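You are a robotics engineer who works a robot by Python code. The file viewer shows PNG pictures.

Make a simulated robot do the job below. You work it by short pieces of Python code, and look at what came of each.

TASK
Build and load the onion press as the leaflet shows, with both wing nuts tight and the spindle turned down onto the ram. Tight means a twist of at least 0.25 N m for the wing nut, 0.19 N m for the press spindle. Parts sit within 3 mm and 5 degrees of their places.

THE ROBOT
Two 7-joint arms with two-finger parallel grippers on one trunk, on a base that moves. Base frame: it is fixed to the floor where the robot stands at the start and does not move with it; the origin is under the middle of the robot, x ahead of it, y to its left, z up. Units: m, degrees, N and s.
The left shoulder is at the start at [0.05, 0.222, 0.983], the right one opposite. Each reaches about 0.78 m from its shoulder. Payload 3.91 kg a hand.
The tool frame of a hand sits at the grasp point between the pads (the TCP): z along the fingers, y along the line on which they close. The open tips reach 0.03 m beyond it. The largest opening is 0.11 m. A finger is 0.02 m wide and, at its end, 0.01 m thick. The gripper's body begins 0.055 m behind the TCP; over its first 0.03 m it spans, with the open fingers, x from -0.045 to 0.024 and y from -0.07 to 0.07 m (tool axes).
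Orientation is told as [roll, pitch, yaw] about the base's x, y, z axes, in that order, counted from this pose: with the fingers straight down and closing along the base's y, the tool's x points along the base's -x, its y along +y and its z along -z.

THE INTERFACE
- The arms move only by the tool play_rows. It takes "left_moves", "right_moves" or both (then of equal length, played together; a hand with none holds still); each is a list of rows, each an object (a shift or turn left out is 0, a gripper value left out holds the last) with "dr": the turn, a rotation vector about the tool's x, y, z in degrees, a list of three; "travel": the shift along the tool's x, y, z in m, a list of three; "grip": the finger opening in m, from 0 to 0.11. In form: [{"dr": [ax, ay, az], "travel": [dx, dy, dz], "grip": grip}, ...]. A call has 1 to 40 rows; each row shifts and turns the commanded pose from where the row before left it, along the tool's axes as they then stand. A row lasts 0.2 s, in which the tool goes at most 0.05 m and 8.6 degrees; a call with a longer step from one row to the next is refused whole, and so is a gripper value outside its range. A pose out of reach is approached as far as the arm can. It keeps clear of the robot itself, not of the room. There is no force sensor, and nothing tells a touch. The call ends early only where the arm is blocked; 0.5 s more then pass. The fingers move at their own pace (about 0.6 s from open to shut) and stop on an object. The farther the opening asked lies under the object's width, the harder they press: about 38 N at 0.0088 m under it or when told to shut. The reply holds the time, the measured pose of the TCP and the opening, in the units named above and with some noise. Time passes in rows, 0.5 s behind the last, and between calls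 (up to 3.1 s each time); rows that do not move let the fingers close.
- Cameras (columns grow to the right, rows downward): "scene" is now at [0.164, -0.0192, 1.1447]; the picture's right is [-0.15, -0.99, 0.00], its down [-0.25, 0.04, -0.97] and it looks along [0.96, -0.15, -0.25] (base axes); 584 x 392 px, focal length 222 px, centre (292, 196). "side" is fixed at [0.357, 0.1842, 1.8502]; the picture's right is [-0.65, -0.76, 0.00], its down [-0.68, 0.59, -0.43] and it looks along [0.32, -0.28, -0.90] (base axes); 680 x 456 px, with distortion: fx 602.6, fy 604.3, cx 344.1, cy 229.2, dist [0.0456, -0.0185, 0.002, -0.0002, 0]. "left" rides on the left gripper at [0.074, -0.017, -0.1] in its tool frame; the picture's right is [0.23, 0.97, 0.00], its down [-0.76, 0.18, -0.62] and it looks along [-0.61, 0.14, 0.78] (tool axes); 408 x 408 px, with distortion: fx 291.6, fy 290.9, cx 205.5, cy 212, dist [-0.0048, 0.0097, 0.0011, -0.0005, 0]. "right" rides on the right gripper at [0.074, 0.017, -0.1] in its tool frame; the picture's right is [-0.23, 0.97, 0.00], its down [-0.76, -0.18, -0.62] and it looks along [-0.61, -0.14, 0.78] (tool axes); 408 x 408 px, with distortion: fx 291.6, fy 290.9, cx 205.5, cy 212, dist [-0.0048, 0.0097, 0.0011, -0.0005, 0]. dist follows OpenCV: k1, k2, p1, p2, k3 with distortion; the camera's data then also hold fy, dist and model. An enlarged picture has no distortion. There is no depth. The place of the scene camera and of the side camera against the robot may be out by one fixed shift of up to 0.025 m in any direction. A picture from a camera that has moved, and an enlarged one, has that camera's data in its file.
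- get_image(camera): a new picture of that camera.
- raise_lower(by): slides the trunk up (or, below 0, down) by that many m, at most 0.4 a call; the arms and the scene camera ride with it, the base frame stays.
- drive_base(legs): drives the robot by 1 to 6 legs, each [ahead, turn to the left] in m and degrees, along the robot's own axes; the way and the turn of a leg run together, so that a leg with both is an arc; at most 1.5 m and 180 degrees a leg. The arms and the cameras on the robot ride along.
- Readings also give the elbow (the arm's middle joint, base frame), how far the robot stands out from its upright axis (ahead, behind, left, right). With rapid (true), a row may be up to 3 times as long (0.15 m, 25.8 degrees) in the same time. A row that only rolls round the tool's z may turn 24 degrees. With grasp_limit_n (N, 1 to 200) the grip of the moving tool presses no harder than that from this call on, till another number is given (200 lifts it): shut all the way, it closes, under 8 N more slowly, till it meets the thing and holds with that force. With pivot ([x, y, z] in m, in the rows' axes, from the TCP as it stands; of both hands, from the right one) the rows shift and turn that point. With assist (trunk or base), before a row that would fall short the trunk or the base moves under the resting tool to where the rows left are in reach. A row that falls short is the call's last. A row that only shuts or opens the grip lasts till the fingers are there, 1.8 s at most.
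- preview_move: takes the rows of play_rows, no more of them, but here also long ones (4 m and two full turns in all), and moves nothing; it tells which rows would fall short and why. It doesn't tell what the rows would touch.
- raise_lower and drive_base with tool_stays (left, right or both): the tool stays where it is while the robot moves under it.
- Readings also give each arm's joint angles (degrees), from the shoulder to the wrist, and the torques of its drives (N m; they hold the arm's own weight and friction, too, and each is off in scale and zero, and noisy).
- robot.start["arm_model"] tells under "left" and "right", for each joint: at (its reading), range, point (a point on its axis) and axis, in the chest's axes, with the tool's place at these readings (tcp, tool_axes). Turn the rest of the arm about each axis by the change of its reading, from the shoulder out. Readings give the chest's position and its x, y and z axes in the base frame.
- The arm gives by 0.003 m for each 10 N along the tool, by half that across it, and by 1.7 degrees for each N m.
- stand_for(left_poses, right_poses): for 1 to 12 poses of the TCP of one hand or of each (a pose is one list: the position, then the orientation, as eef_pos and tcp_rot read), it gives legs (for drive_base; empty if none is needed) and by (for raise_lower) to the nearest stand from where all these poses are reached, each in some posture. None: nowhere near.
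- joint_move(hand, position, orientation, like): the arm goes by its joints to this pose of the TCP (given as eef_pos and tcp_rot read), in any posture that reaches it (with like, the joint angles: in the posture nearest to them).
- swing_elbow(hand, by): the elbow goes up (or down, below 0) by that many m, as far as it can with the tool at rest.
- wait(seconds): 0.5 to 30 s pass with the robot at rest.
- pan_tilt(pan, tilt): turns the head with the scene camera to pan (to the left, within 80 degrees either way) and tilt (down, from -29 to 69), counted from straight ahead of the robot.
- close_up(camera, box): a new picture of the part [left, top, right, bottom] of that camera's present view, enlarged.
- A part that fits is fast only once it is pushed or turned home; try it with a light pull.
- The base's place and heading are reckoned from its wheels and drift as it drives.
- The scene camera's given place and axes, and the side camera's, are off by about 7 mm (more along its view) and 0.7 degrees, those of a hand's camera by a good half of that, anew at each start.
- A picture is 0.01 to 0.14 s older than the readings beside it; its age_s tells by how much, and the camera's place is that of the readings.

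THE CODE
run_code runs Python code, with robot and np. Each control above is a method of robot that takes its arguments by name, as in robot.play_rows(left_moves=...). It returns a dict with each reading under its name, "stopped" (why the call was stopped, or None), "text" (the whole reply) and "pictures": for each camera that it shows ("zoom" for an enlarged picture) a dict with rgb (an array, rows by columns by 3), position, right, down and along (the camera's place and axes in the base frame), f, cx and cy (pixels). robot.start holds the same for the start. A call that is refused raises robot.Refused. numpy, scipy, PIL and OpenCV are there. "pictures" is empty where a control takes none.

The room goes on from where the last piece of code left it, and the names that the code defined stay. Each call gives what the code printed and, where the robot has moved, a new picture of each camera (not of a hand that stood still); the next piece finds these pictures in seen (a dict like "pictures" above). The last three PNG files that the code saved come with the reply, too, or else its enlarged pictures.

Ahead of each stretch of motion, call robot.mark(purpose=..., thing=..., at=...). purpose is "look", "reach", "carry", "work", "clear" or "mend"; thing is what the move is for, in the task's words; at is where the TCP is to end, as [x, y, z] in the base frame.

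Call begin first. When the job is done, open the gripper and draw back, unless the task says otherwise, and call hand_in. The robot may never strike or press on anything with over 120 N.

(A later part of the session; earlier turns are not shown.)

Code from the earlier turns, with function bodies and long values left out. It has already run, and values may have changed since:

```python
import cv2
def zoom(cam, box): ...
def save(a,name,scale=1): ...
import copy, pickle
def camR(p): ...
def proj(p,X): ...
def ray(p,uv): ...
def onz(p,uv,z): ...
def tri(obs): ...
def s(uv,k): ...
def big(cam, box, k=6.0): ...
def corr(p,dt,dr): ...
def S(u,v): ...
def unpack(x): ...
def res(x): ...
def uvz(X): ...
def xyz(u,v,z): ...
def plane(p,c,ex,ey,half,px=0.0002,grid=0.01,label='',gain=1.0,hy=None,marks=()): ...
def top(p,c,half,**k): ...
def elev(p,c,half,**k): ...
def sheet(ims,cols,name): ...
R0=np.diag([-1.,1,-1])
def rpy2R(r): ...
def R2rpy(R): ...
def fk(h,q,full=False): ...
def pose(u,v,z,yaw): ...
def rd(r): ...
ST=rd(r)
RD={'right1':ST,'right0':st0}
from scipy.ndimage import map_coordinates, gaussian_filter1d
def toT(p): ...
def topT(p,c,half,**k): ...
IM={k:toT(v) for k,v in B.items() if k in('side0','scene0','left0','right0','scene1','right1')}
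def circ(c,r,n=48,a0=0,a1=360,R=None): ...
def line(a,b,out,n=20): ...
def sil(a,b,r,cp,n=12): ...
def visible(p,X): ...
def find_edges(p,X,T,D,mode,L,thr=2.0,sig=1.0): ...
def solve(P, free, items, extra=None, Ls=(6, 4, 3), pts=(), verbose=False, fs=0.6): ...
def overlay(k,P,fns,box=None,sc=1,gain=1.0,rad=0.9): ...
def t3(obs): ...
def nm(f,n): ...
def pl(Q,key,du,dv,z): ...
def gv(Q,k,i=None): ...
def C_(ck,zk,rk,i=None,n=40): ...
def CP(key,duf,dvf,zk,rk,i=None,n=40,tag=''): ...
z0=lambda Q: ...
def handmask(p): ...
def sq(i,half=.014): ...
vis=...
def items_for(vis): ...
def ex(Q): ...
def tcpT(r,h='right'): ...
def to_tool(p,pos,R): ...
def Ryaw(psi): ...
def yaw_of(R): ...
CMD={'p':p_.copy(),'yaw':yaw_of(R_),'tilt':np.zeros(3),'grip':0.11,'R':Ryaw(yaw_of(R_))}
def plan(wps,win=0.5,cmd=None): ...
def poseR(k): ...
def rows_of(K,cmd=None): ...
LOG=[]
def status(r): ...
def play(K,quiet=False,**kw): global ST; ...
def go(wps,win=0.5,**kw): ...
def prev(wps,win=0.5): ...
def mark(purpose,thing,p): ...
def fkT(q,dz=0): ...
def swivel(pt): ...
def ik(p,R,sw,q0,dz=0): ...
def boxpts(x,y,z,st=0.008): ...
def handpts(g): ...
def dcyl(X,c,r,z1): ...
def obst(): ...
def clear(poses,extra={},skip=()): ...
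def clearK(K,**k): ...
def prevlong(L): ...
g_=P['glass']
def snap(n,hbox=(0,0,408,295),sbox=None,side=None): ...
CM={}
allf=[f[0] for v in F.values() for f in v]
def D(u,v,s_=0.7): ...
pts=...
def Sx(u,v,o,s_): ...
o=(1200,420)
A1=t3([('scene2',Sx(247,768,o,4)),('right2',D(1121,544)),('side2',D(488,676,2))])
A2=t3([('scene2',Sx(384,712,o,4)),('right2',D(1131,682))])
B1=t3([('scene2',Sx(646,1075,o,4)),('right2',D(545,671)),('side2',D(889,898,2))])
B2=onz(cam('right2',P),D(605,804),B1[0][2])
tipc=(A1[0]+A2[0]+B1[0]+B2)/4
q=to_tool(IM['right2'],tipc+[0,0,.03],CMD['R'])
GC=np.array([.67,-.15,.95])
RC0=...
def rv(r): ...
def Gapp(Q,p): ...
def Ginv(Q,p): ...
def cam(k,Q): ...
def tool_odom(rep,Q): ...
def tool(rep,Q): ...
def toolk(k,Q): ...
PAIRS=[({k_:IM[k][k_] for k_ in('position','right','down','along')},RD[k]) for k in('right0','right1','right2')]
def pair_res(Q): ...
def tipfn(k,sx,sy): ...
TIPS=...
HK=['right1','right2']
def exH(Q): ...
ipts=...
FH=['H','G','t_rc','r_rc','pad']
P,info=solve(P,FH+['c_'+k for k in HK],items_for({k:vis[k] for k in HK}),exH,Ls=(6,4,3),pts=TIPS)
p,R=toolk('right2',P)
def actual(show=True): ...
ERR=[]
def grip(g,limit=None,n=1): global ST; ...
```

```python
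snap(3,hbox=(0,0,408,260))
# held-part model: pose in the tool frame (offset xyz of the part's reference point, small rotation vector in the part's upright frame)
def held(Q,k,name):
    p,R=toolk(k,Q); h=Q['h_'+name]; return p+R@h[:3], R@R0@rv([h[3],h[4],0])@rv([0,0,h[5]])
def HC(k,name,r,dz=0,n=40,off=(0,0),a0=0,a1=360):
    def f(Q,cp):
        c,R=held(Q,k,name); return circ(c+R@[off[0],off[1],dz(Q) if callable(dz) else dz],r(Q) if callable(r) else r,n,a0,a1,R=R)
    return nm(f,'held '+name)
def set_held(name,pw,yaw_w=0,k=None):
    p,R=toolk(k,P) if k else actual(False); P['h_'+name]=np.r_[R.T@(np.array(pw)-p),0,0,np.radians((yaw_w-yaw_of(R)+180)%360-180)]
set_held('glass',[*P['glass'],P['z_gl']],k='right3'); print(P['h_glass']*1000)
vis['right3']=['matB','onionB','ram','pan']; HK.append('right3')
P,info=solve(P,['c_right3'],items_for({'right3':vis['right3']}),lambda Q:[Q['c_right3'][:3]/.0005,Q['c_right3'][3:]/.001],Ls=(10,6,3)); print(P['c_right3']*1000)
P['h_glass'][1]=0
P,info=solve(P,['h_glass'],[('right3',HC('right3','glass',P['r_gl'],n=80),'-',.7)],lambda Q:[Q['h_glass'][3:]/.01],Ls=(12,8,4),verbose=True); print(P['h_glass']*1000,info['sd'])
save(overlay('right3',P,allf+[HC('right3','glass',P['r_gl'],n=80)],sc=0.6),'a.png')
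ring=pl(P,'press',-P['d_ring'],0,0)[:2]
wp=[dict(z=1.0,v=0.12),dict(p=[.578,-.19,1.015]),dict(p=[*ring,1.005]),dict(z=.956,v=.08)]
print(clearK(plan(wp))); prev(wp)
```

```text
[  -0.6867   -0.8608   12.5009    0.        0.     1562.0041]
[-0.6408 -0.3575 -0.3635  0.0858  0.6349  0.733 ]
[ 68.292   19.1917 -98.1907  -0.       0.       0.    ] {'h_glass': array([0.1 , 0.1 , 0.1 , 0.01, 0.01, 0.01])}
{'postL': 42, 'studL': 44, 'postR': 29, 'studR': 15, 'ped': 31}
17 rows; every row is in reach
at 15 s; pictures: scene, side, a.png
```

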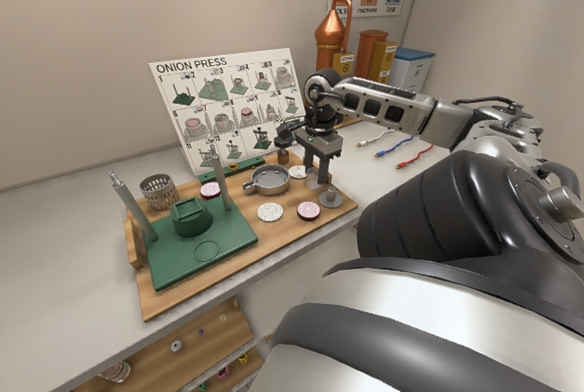

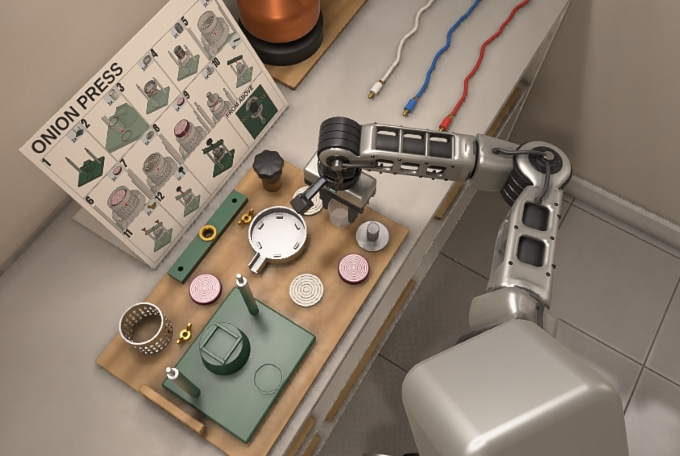

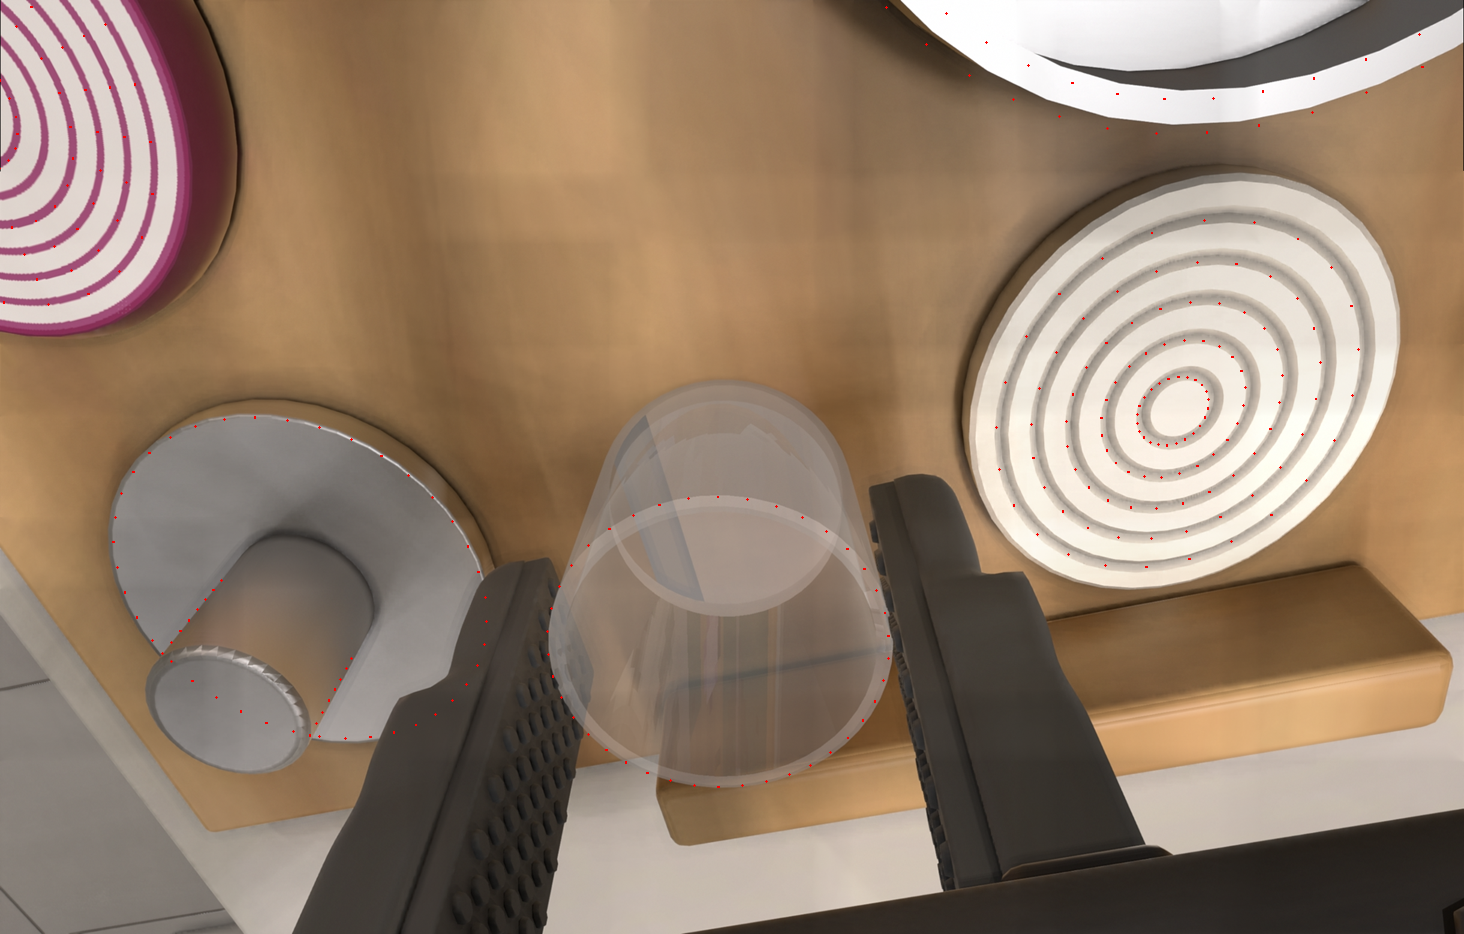

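```python
def find_edges(p,X,T,D,mode,L,thr=None):
    uv=proj(p,X); t=proj(p,X+1e-4*T)-uv; t/=np.linalg.norm(t,axis=1)[:,None]; n=np.c_[-t[:,1],t[:,0]]
    dn=((proj(p,X+1e-4*D)-uv)*n).sum(1); n*=np.sign(dn)[:,None]; pxmm=np.median(abs(dn))*10
    sig=max(1.5,0.5*pxmm) if mode=='dark' else max(1.0,0.1*pxmm); pad=int(3*sig)+1
    s_=np.arange(-L-pad,L+pad+.01,0.5); w=np.arange(-2,3)*max(1,pxmm/5)
    Q=uv[:,None,None,:]+s_[None,:,None,None]*n[:,None,None,:]+w[None,None,:,None]*t[:,None,None,:]
    H,W=p['rgb'].shape[:2]; mg=L+pad+8; ok=(uv[:,0]>mg)&(uv[:,0]<W-mg)&(uv[:,1]>mg)&(uv[:,1]<H-mg)&visible(p,X)
    if 'mask' in p:
        ii=np.clip(uv.round().astype(int),0,[W-1,H-1]); ok&=p['mask'][ii[:,1],ii[:,0]]==0
    Q=np.clip(Q,-10,10000)
    I=cv2.remap(p['rgb'],Q[...,0].reshape(len(X),-1).astype(np.float32),Q[...,1].reshape(len(X),-1).astype(np.float32),cv2.INTER_LINEAR).reshape(len(X),len(s_),5,3).astype(float).mean(2)
    if mode=='dark': I1=I.mean(2); g=gaussian_filter1d(I1-I1.mean(1,keepdims=True),2*sig,axis=1,order=2,truncate=5)*4*sig*sig
    else:
        G=gaussian_filter1d(I,2*sig,axis=1,order=1)*2*sig
        g=np.sqrt((G**2).mean(2)) if mode=='e' else (G.mean(2) if mode=='+' else -G.mean(2))
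    gw=g*np.exp(-0.5*(s_/(0.8*L))**2); gw[:,abs(s_)>L]=-1
    pk=np.zeros_like(g,bool); pk[:,1:-1]=(g[:,1:-1]>=g[:,:-2])&(g[:,1:-1]>g[:,2:]); gw[~pk]=-1
    j=np.clip(gw.argmax(1),1,len(s_)-2); i=np.arange(len(X)); a,b,c=g[i,j-1],g[i,j],g[i,j+1]
    off=s_[j]+0.5*np.clip(0.5*(a-c)/np.minimum(a-2*b+c,-1e-6),-.5,.5); ok&=(gw[i,j]>0)&(b>(thr or 1.2))
    return ok,uv+off[:,None]*n,n
def report(info):
    for k in sorted(set(m[0] for m in info['M'])):
        r=np.concatenate([r for m,r in zip(info['M'],info['r']) if m[0]==k]); print(' ',k,len(r),'med|r| %.2f'%np.median(abs(r)),'inl %.2f'%np.mean(abs(r)<1.5))
P['c_right3']=np.zeros(6)
P,info=solve(P,FH+['c_'+k for k in HK],items_for({k:vis[k] for k in HK}),exH,Ls=(20,10,5,3),pts=TIPS); report(info)
for k in FH+['c_'+k for k in HK]: print(k,P[k]*1000,'+-',info['sd'][k]*1000)
set_held('glass',[*P['glass'],P['z_gl']],k='right3'); h0=P['h_glass'].copy(); print(h0*1000)
def hprior(name,h0,sp=.002,sr=.02,sy=.02): return lambda Q:[(Q['h_'+name][:3]-h0[:3])/sp,(Q['h_'+name][3:5]-h0[3:5])/sr,(Q['h_'+name][5:]-h0[5:])/sy]
P,info=solve(P,['h_glass'],[('right3',HC('right3','glass',P['r_gl'],n=80),'-',.7)],hprior('glass',h0),Ls=(12,8,4),verbose=True); print(P['h_glass']*1000,info['sd'])
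save(overlay('right3',P,allf+[HC('right3','glass',P['r_gl'],n=80)],sc=0.6),'a.png')
```

```text
right1 726 med|r| 0.21 inl 0.98
  right2 267 med|r| 0.62 inl 0.81
  right3 201 med|r| 0.68 inl 0.74
H [ 3.8136  3.2938  4.2835  2.9302 -6.4865 -0.8608] +- [0.1218 0.3479 0.4323 0.6046 0.8862 1.0919]
G [-2.3725 -1.0765  0.9273  2.0201 -4.0735  6.8107] +- [0.1158 0.2908 0.4588 0.3678 0.6026 1.3593]
t_rc [  74.2553   16.7633 -100.3588] +- [0.2691 0.2451 0.361 ]
r_rc [-0.0589 -0.4175  0.5374] +- [0.7653 0.7792 0.7498]
pad [0.8371 9.7277] +- [0.1277 0.1134]
c_right1 [-0.0185  0.1067  0.2882 -0.1548 -0.102   0.2916] +- [0.0995 0.0989 0.0904 0.1959 0.1993 0.1704]
c_right2 [ 0.6227  0.2618 -0.0199  0.1331 -0.5769 -0.0579] +- [0.0758 0.0748 0.0716 0.1932 0.1898 0.1683]
c_right3 [-0.6044 -0.3686 -0.2682 -0.1686  0.3449 -0.1662] +- [0.0756 0.0747 0.0727 0.1941 0.192  0.17  ]
[  -0.2222    0.6119   12.472     0.        0.     1564.1937]
right3 held glass 76 inl 0.92 med -0.01
[  -0.3905    0.1234   12.2989    1.8551    4.9582 1564.1933] {'h_glass': array([0.0001, 0.    , 0.0001, 0.0029, 0.003 , 0.0196])}
at 15 s; pictures: a.png
```

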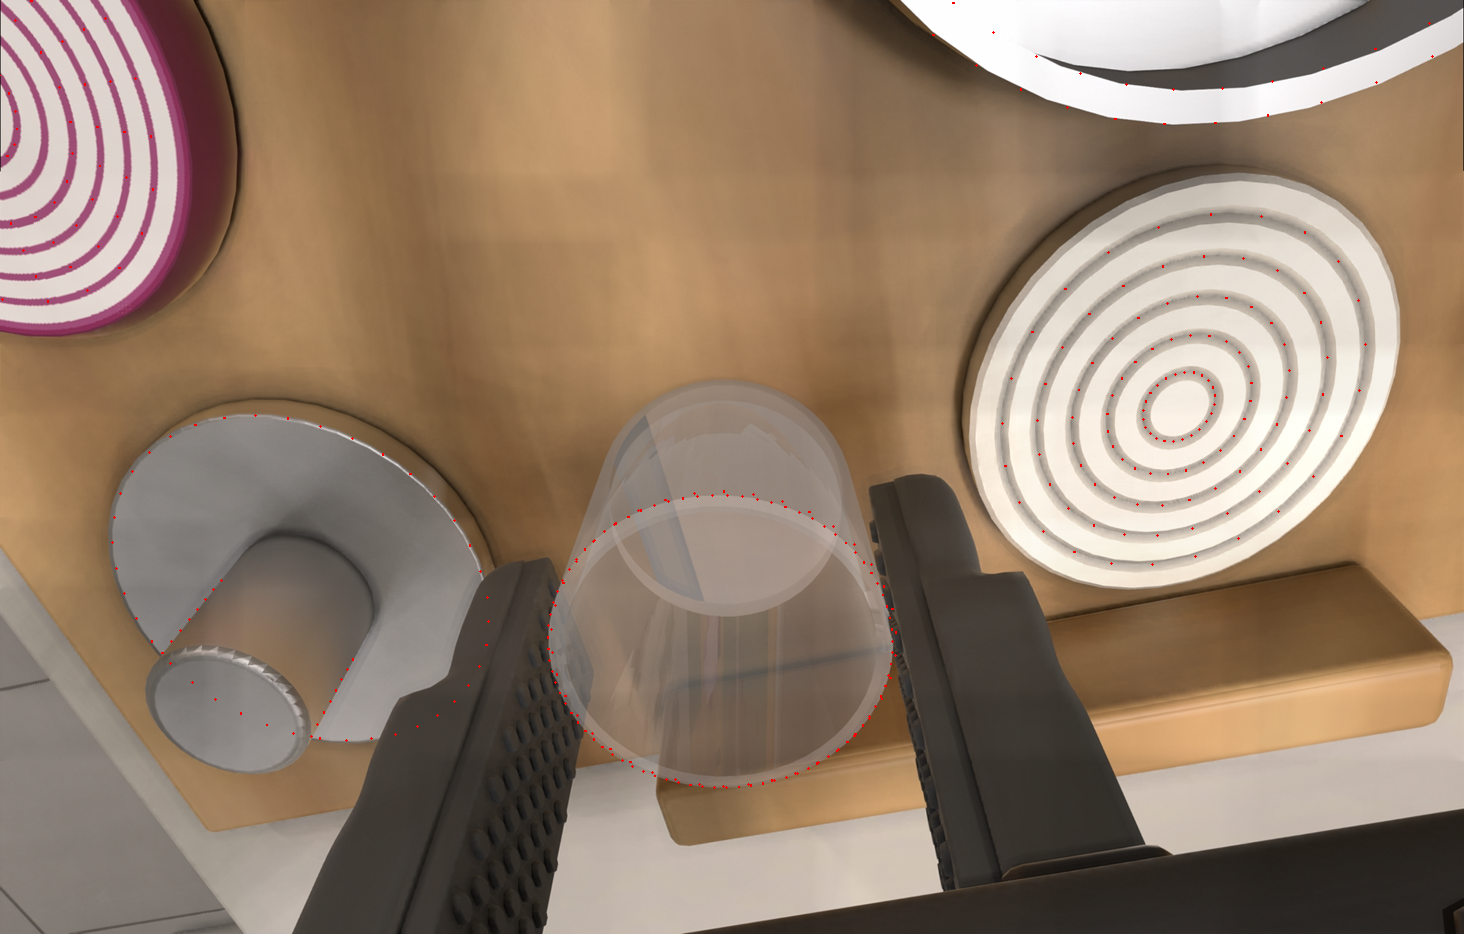

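```python
def cprior(ks): return lambda Q:[Q['c_'+k][:3]/.0008 for k in ks]+[Q['c_'+k][3:]/.0015 for k in ks]
def exH(Q): return pair_res(Q)+[Q['H'][:3]/.004,Q['H'][3:]/np.radians(.4),Q['G'][:3]/.01,Q['G'][3:5]/.001,Q['G'][5:]/.01]+cprior(HK)(Q)
P,info=solve(P,FH+['c_'+k for k in HK],items_for({k:vis[k] for k in HK}),exH,Ls=(6,4,3),pts=TIPS); report(info)
for k in FH+['c_'+k for k in HK]: print(k,P[k]*1000,'+-',info['sd'][k]*1000)
def terr(k):
    p,R=toolk(k,P); c=CM[k]; e=R2rpy(R); e[2]=(e[2]-c['yaw']+180)%360-180; print(k,'tool',np.round(p*1000,2),'minus cmd',np.round((p-c['p'])*1000,2),'rot',e.round(2)); return p-c['p']
terr('right2');terr('right3')
P,info=solve(P,['h_glass'],[('right3',HC('right3','glass',P['r_gl'],n=80),'-',.7)],hprior('glass',h0),Ls=(6,4)); print(P['h_glass']*1000, held(P,'right3','glass')[0])
mark("carry","the glass",[*ring,.945])
go(wp); actual()
snap(4,sbox=(95,130,330,325))
save(overlay('right4',P,allf+[HC('right4','glass',P['r_gl'],n=80)],sc=0.6),'a.png'); save(overlay('scene4',P,allf+[HC('right4','glass',P['r_gl'],n=80)],sc=1),'b.png')
```

```text
right1 729 med|r| 0.17 inl 0.98
  right2 271 med|r| 0.56 inl 0.86
  right3 203 med|r| 0.63 inl 0.89
H [ 1.8746  2.584   3.1142  3.1495 -3.889   1.1008] +- [0.3461 0.3835 0.4624 1.1003 1.4094 1.5132]
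G [-1.5747 -1.6685  0.3623 -0.3308 -1.6292  6.8159] +- [0.5352 0.562  0.6554 0.7264 0.7527 1.8768]
t_rc [  73.0126   17.8146 -100.3526] +- [0.3332 0.3326 0.3609]
r_rc [ 0.0656 -0.2283  0.8009] +- [0.7705 0.7798 0.7625]
pad [0.9909 9.7863] +- [0.1302 0.1148]
c_right1 [-0.4415  1.8786  0.9338 -0.6919 -1.9935  0.6128] +- [0.6752 0.6114 0.4992 1.1456 1.1938 0.8641]
c_right2 [ 0.9529 -0.5849 -0.2745  0.4129 -0.8112  0.2886] +- [0.5338 0.5147 0.4729 1.1808 1.0924 0.8714]
c_right3 [-0.5214 -1.3043 -0.657   0.2916 -1.2715  0.2421] +- [0.535  0.5155 0.4724 1.1612 1.1096 0.8752]
right2 tool [ 646.56 -351.18  961.01] minus cmd [ 0.98 -2.45 -0.99] rot [ 0.05 -0.04  0.35]
right3 tool [ 644.86 -348.81  928.56] minus cmd [-0.71 -0.08 -0.04] rot [ 0.06 -0.   -0.07]
[  -0.0289   -0.0229   11.8476    5.1187    4.2504 1564.1946] [ 0.6449 -0.3488  0.9167]
t 18.3 stop None | tcp [591.4 -38.3 956.1] rpy [  0.1  -0.2 -90.1] | cmd [588.1 -40.5 956. ] -89.5 | open 0.0001 
   q [111.9, 56.8, -112.5, 124.1, -82.4, 80.4, -1.5] tau [8.73, -2.01, 5.52, -0.29, -0.09, -0.02, -0.03] chest z 1.1331
   actual [588.24 -38.36 956.55] [  0.21  -0.21 -89.72]  err [0.13 2.15 0.55] -0.18
at 18 s; pictures: scene, right, side, a.png, b.png
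```

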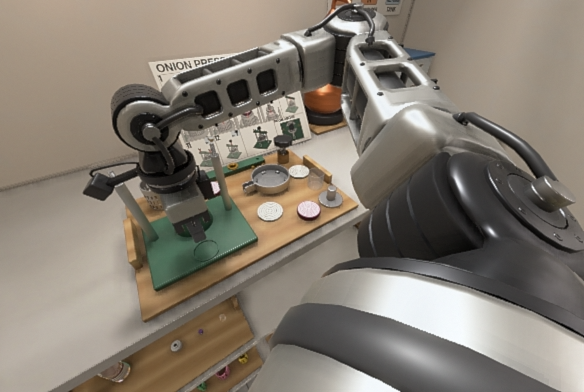

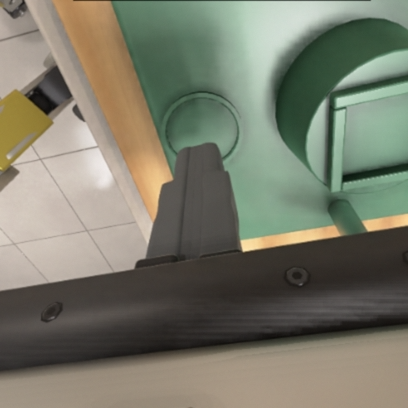

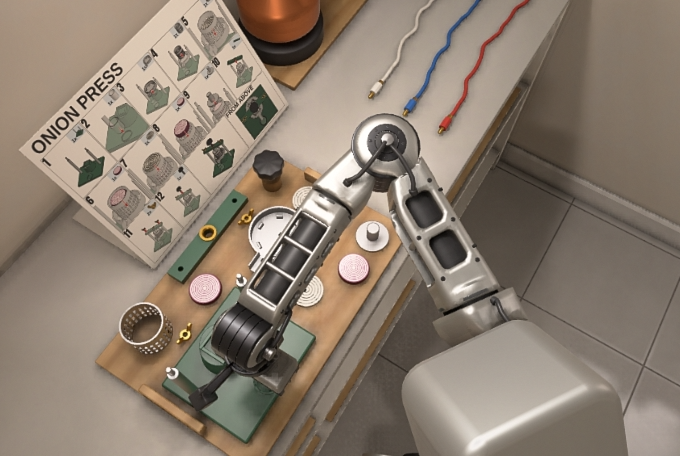

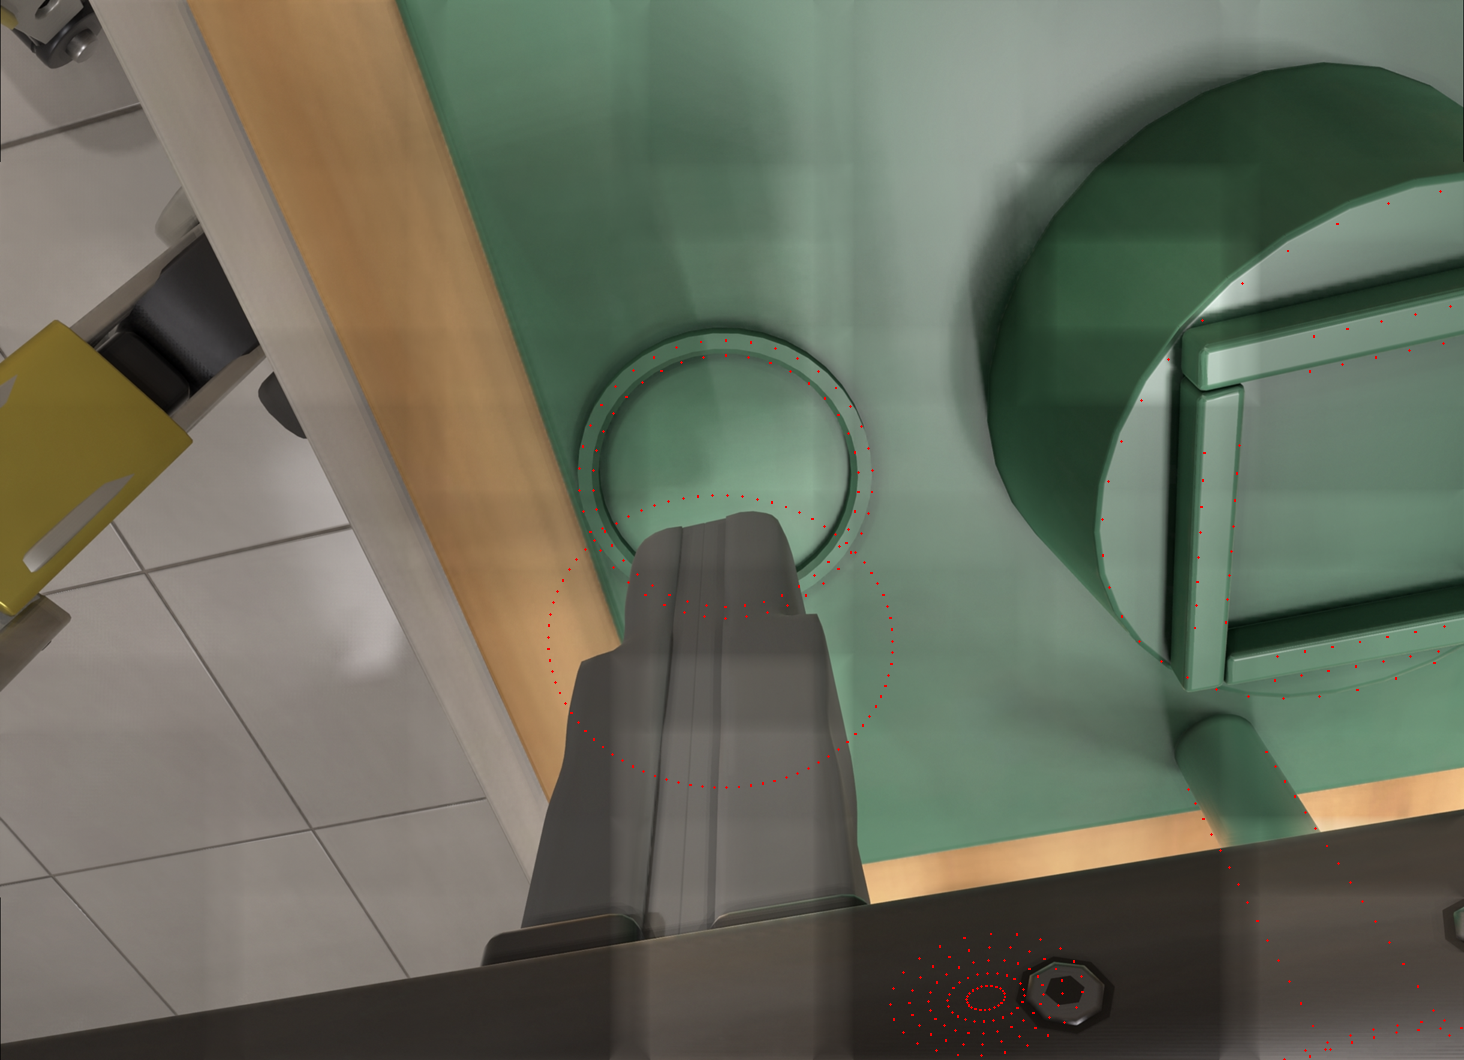

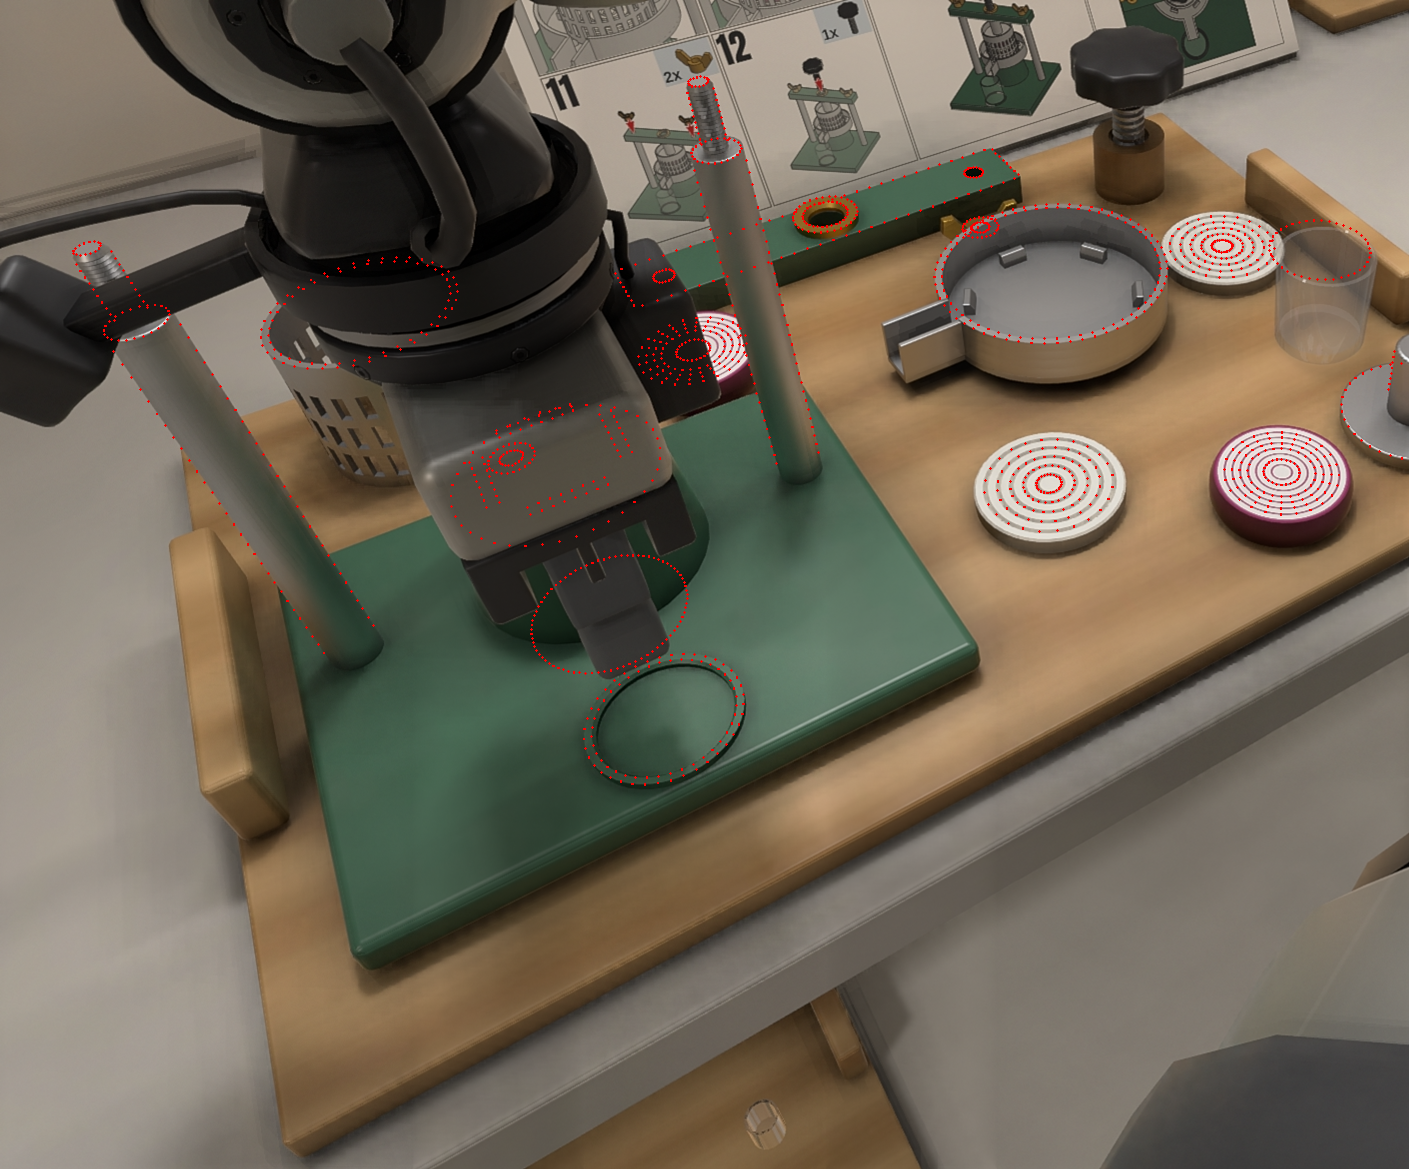

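```python
IM['scene4b']=toT(big('scene',(270,140,367,225))); P['c_scene4b']=P['c_scene1'].copy()
snap(4,None,None,side=(280,170,400,290))
print(P['glass'])
a=t3([('scene4',(1325,257))]+[('side4',proj(cam('side4',P),[*P['glass']+[-.005,0],P['z_gl']])[0])]); print(a)
P['glass']=onz(cam('scene4',P),(1325,257),P['z_gl'])[:2]
vis['scene4']=['matA','matB','onionB','pan','bar','postR','postRtop','ring','postL']
P,info=solve(P,['c_scene4'],items_for({'scene4':vis['scene4']}),None,Ls=(5,3)); P['c_scene4b']=P['c_scene4'].copy(); print(P['c_scene4'])
old={k:P[k].copy() for k in('ram','matB','onionB')}
P,info=solve(P,['glass','ram','matB','onionB'],items_for({'scene4b':['glass','ram','matB','onionB'],'side4':['glass','ram','onionB']}),None,Ls=(6,4,3)); report(info)
print(P['glass'],{k:(P[k]-old[k])*1000 for k in old})
save(overlay('scene4b',P,allf,sc=2),'a.png'); save(overlay('side4',P,allf,sc=1.6),'b.png')
vis['right4']=['ring','ped','frame','postR']
P,info=solve(P,['c_right4'],items_for({'right4':vis['right4']}),cprior(['right4']),Ls=(25,14,8,4),verbose=True); print(P['c_right4']*1000); terr('right4')
save(overlay('right4',P,allf,sc=0.6),'c.png')
```

```text
[ 0.6456 -0.3487]
(array([ 0.6412, -0.3488,  0.9153]), [0.0005, 0.0005])
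[-0.0081 -0.0072  0.0144 -0.0039  0.0042  0.0048]
  scene4b 327 med|r| 0.18 inl 0.98
  side4 176 med|r| 0.17 inl 1.00
[ 0.6402 -0.3478] {'ram': array([-0.0493, -0.0577]), 'matB': array([-0.0708, -0.1421]), 'onionB': array([ 0.0161, -0.0995])}
right4 press:r_ring0 30 inl 1.00 med 0.25
right4 press:r_ring1 30 inl 1.00 med 0.17
right4 press:r_pedNone 23 inl 0.61 med -0.52
right4 frame0 20 inl 0.25 med -1.73
right4 frame1 20 inl 0.70 med 0.04
right4 postRsil 11 inl 1.00 med 0.02
[ 0.277  -0.712   0.2681 -1.5541  1.6187 -0.44  ]
right4 tool [588.32 -39.22 956.96] minus cmd [0.22 1.29 0.96] rot [ 0.12 -0.3  -0.21]
at 18 s; pictures: a.png, b.png, c.png
```

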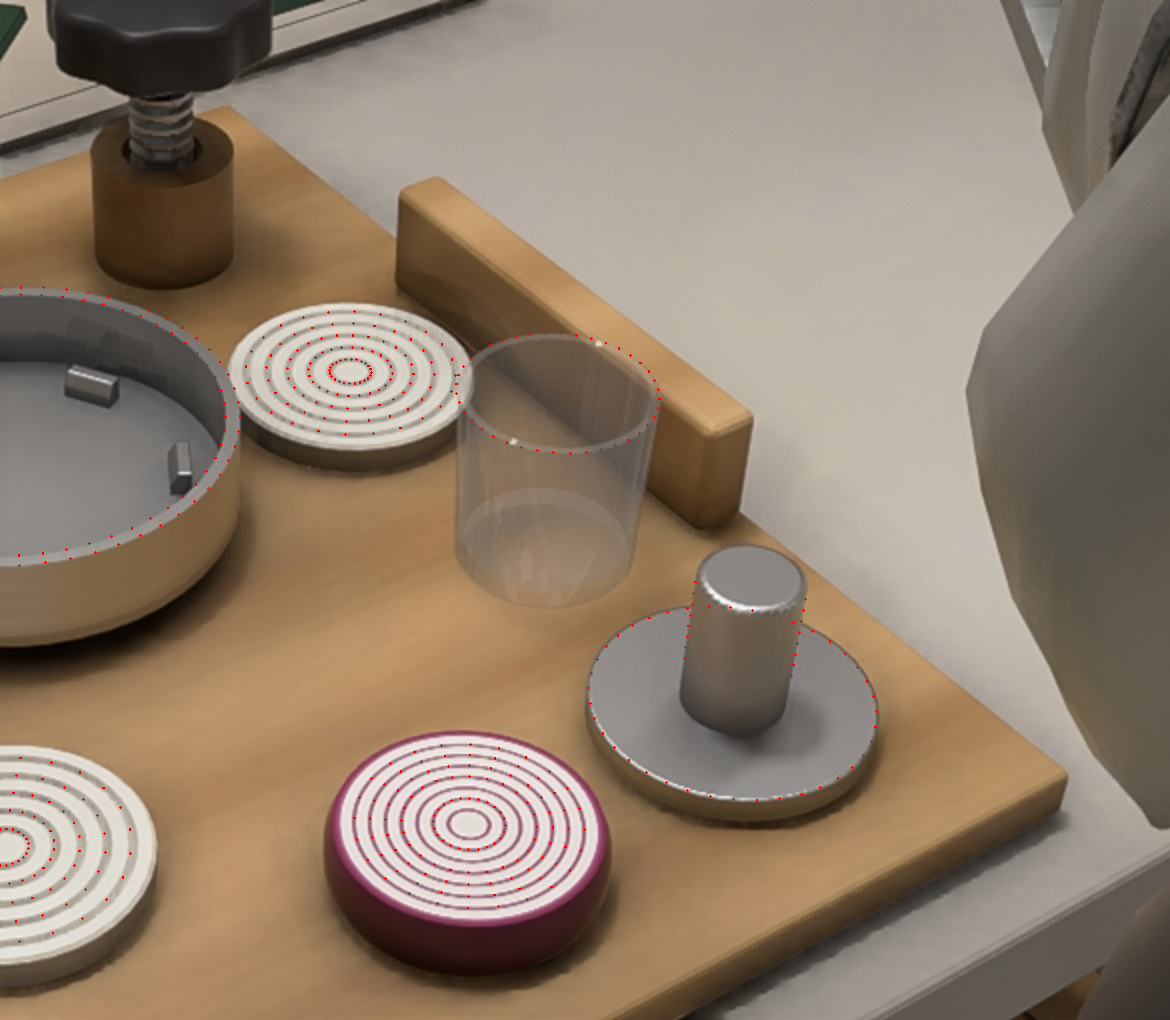

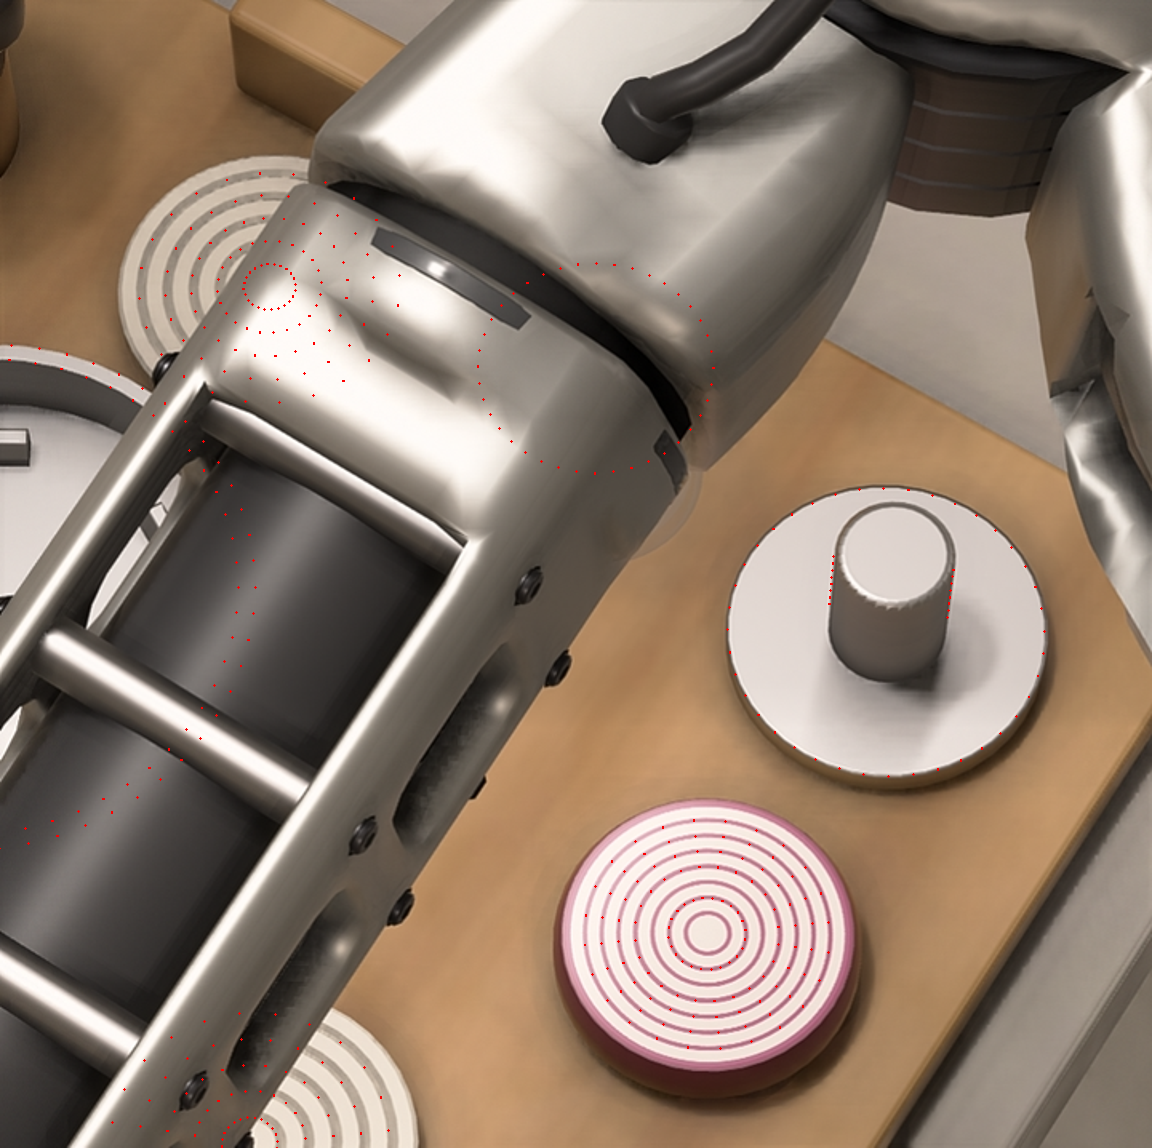

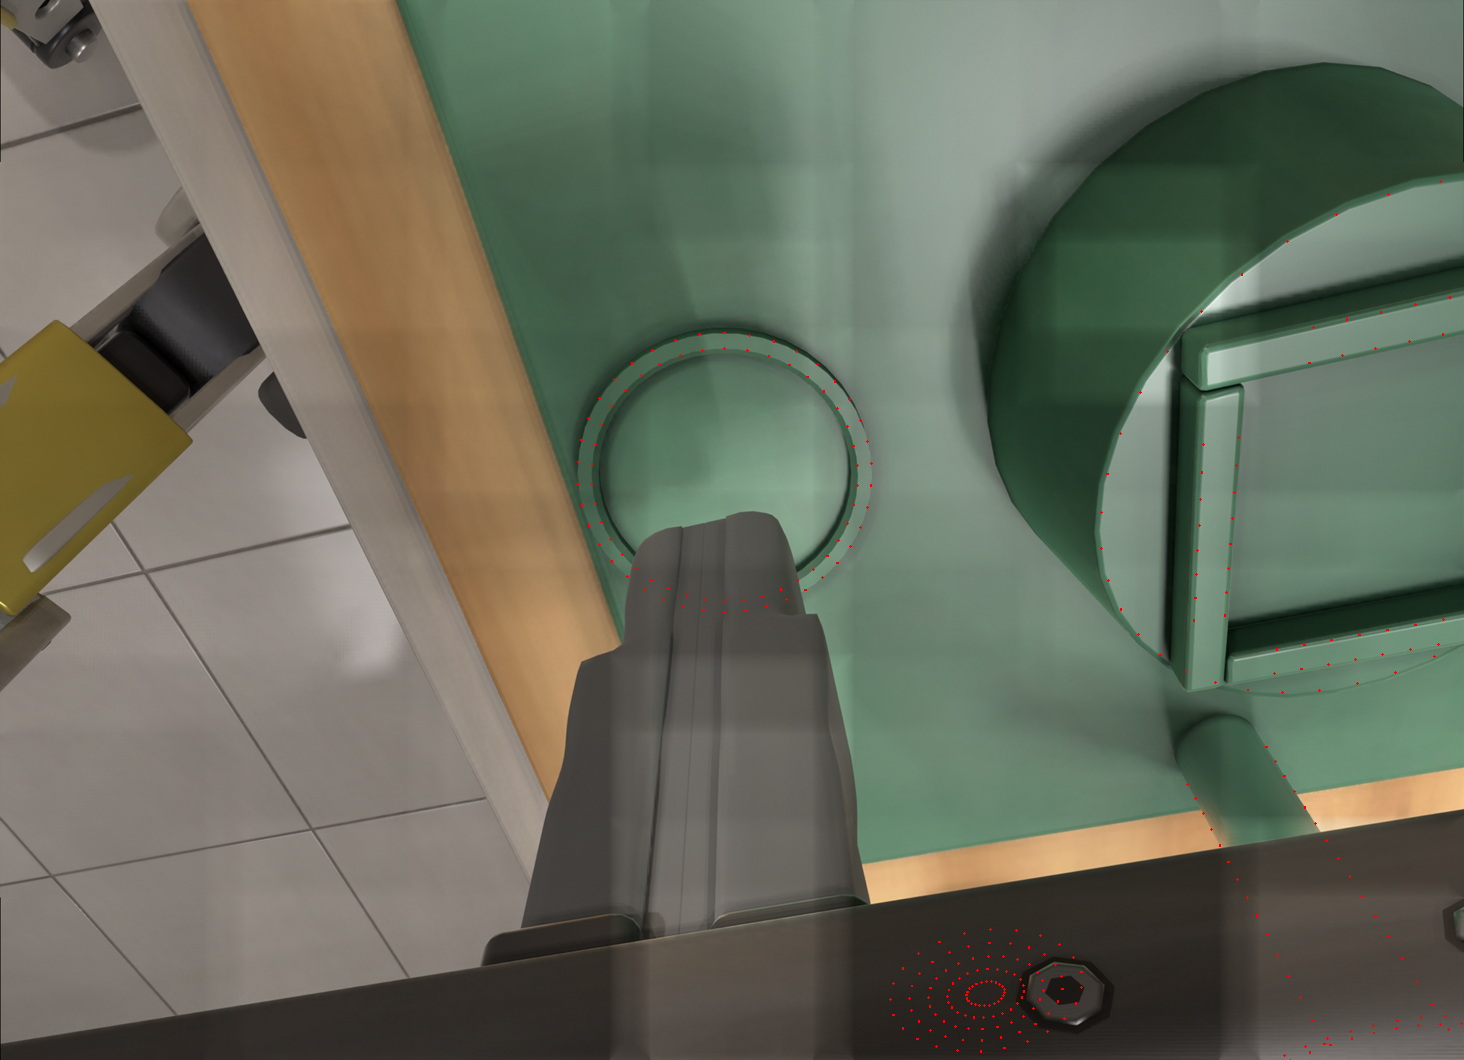

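```python
g_=P['glass']; HK.append('right4')
def handpts(g):
    L=[boxpts((-.01,.01),(g/2,g/2+.010),(0.008,.03),.005),boxpts((-.01,.01),(-g/2-.010,-g/2),(0.008,.03),.005),
       boxpts((-.012,.012),(g/2,g/2+.015),(-.055,.008)),boxpts((-.012,.012),(-g/2-.015,-g/2),(-.055,.008)),
       boxpts((-.026,.024),(-.07,.07),(-.085,-.055)),boxpts((-.05,-.02),(-.03,.03),(-.11,-.055)),boxpts((.06,.105),(-.003,.04),(-.135,-.088))]
    return np.vstack(L)
wp=[dict(z=1.005,v=0.15),dict(p=[.578,-.19,1.015],grip=0.06),dict(p=[g_[0]+.0007,g_[1],0.99]),dict(z=.945,v=.1),dict(z=.9205,v=.06)]
print(clearK(plan(wp)))
mark("mend","the glass",[*g_,.9205])
go(wp); actual()
grip(0.0,22)
mark("carry","the glass",[*ring,.9365])
go([dict(z=.945,v=.06)],win=0.4)
```

```text
{'postL': 41, 'studL': 41, 'postR': 35, 'studR': 16, 'ped': 32}
t 22.0 stop None | tcp [ 640.7 -343.8  921.4] rpy [ -0.2  -0.2 -90.2] | cmd [ 640.9 -347.8  920.5] -89.5 | open 0.0602 
   q [119.2, 107.0, -116.0, 108.6, -97.1, 94.7, -62.5] tau [2.56, -5.17, 6.23, 0.77, -0.08, -0.02, -0.08] chest z 1.1319
   actual [ 641.34 -346.83  921.29] [  0.    -0.04 -89.69]  err [0.46 0.98 0.79] -0.15
t 23.4 stop None | tcp [ 640.8 -343.9  921.6] rpy [ -0.1  -0.2 -90.2] | cmd [ 640.9 -347.8  920.5] -89.5 | open 0.0422 
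   q [119.2, 107.0, -115.9, 108.7, -97.2, 94.7, -62.5] tau [2.92, -4.96, 6.19, 0.93, -0.04, 0.0, -0.02] chest z 1.1319
t 24.7 stop None | tcp [ 641.6 -344.1  946.7] rpy [ -0.1  -0.2 -90.2] | cmd [ 640.9 -347.8  945. ] -89.5 | open 0.0422 
   q [119.6, 106.4, -111.7, 108.9, -95.5, 99.1, -62.2] tau [3.23, -5.91, 6.16, 0.43, 0.01, 0.08, -0.02] chest z 1.1319
at 25 s; pictures: scene, right, side
```

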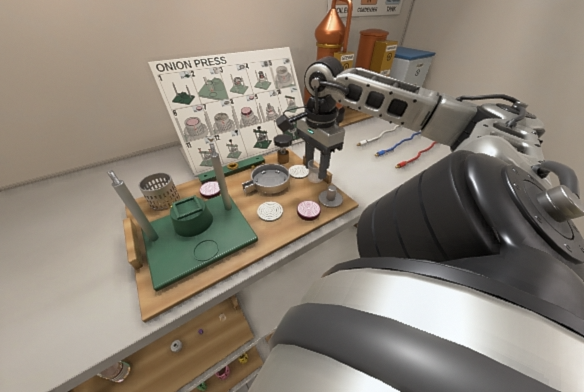

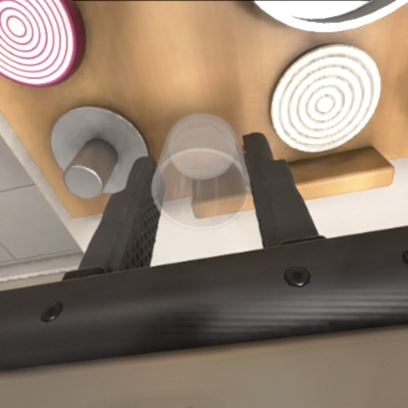

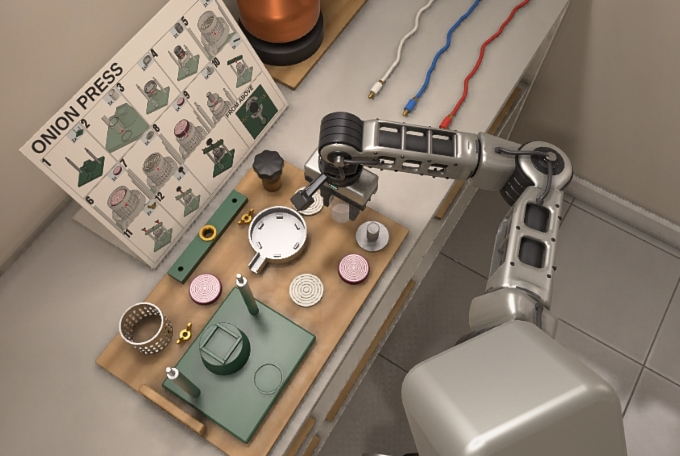

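```python
snap(5,hbox=(0,0,408,260),sbox=(270,140,367,225))
vis['right5']=['matB','onionB','ram','pan']
def pnp(k,names=None,Ls=(25,12,6,4),verbose=False):
    global P
    if names is not None: vis[k]=names
    pr=cprior([k]) if k.startswith('right') else (lambda Q,c0=P['c_'+k].copy():[(Q['c_'+k]-c0)[:3]/.0007,(Q['c_'+k]-c0)[3:]/.0005])
    P,info=solve(P,['c_'+k],items_for({k:vis[k]}),pr,Ls=Ls,verbose=verbose); report(info)
    if k.startswith('right'): return terr(k)
pnp('right5'); pnp('scene5',['matB','onionB','ram','pan'],(5,3))
P['h_glass'][2]=.0045; P['h_glass'][0]=-.0005; h0=P['h_glass'].copy()
P,info=solve(P,['h_glass'],[('right5',HC('right5','glass',P['r_gl'],n=80),'-',.7)],hprior('glass',h0),Ls=(20,10,6,4),verbose=True); print(P['h_glass']*1000, held(P,'right5','glass')[0])
gl=[HC('right5','glass',P['r_gl'],n=80),HC('right5','glass',.0195,dz=-.0454)]
save(overlay('right5',P,allf+gl,sc=0.6),'a.png'); save(overlay('scene5',P,gl,sc=2),'b.png')
```

```text
right5 147 med|r| 1.81 inl 0.42
right5 tool [ 640.24 -345.97  948.78] minus cmd [-0.64  1.84  3.78] rot [ 0.04  0.   -0.14]
  scene5 349 med|r| 0.09 inl 0.99
right5 held glass 74 inl 0.70 med 0.04
[  -1.1319   -0.06      5.0823   -2.238    14.3227 1564.1738] [ 0.6402 -0.3471  0.9437]
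at 25 s; pictures: a.png, b.png
```

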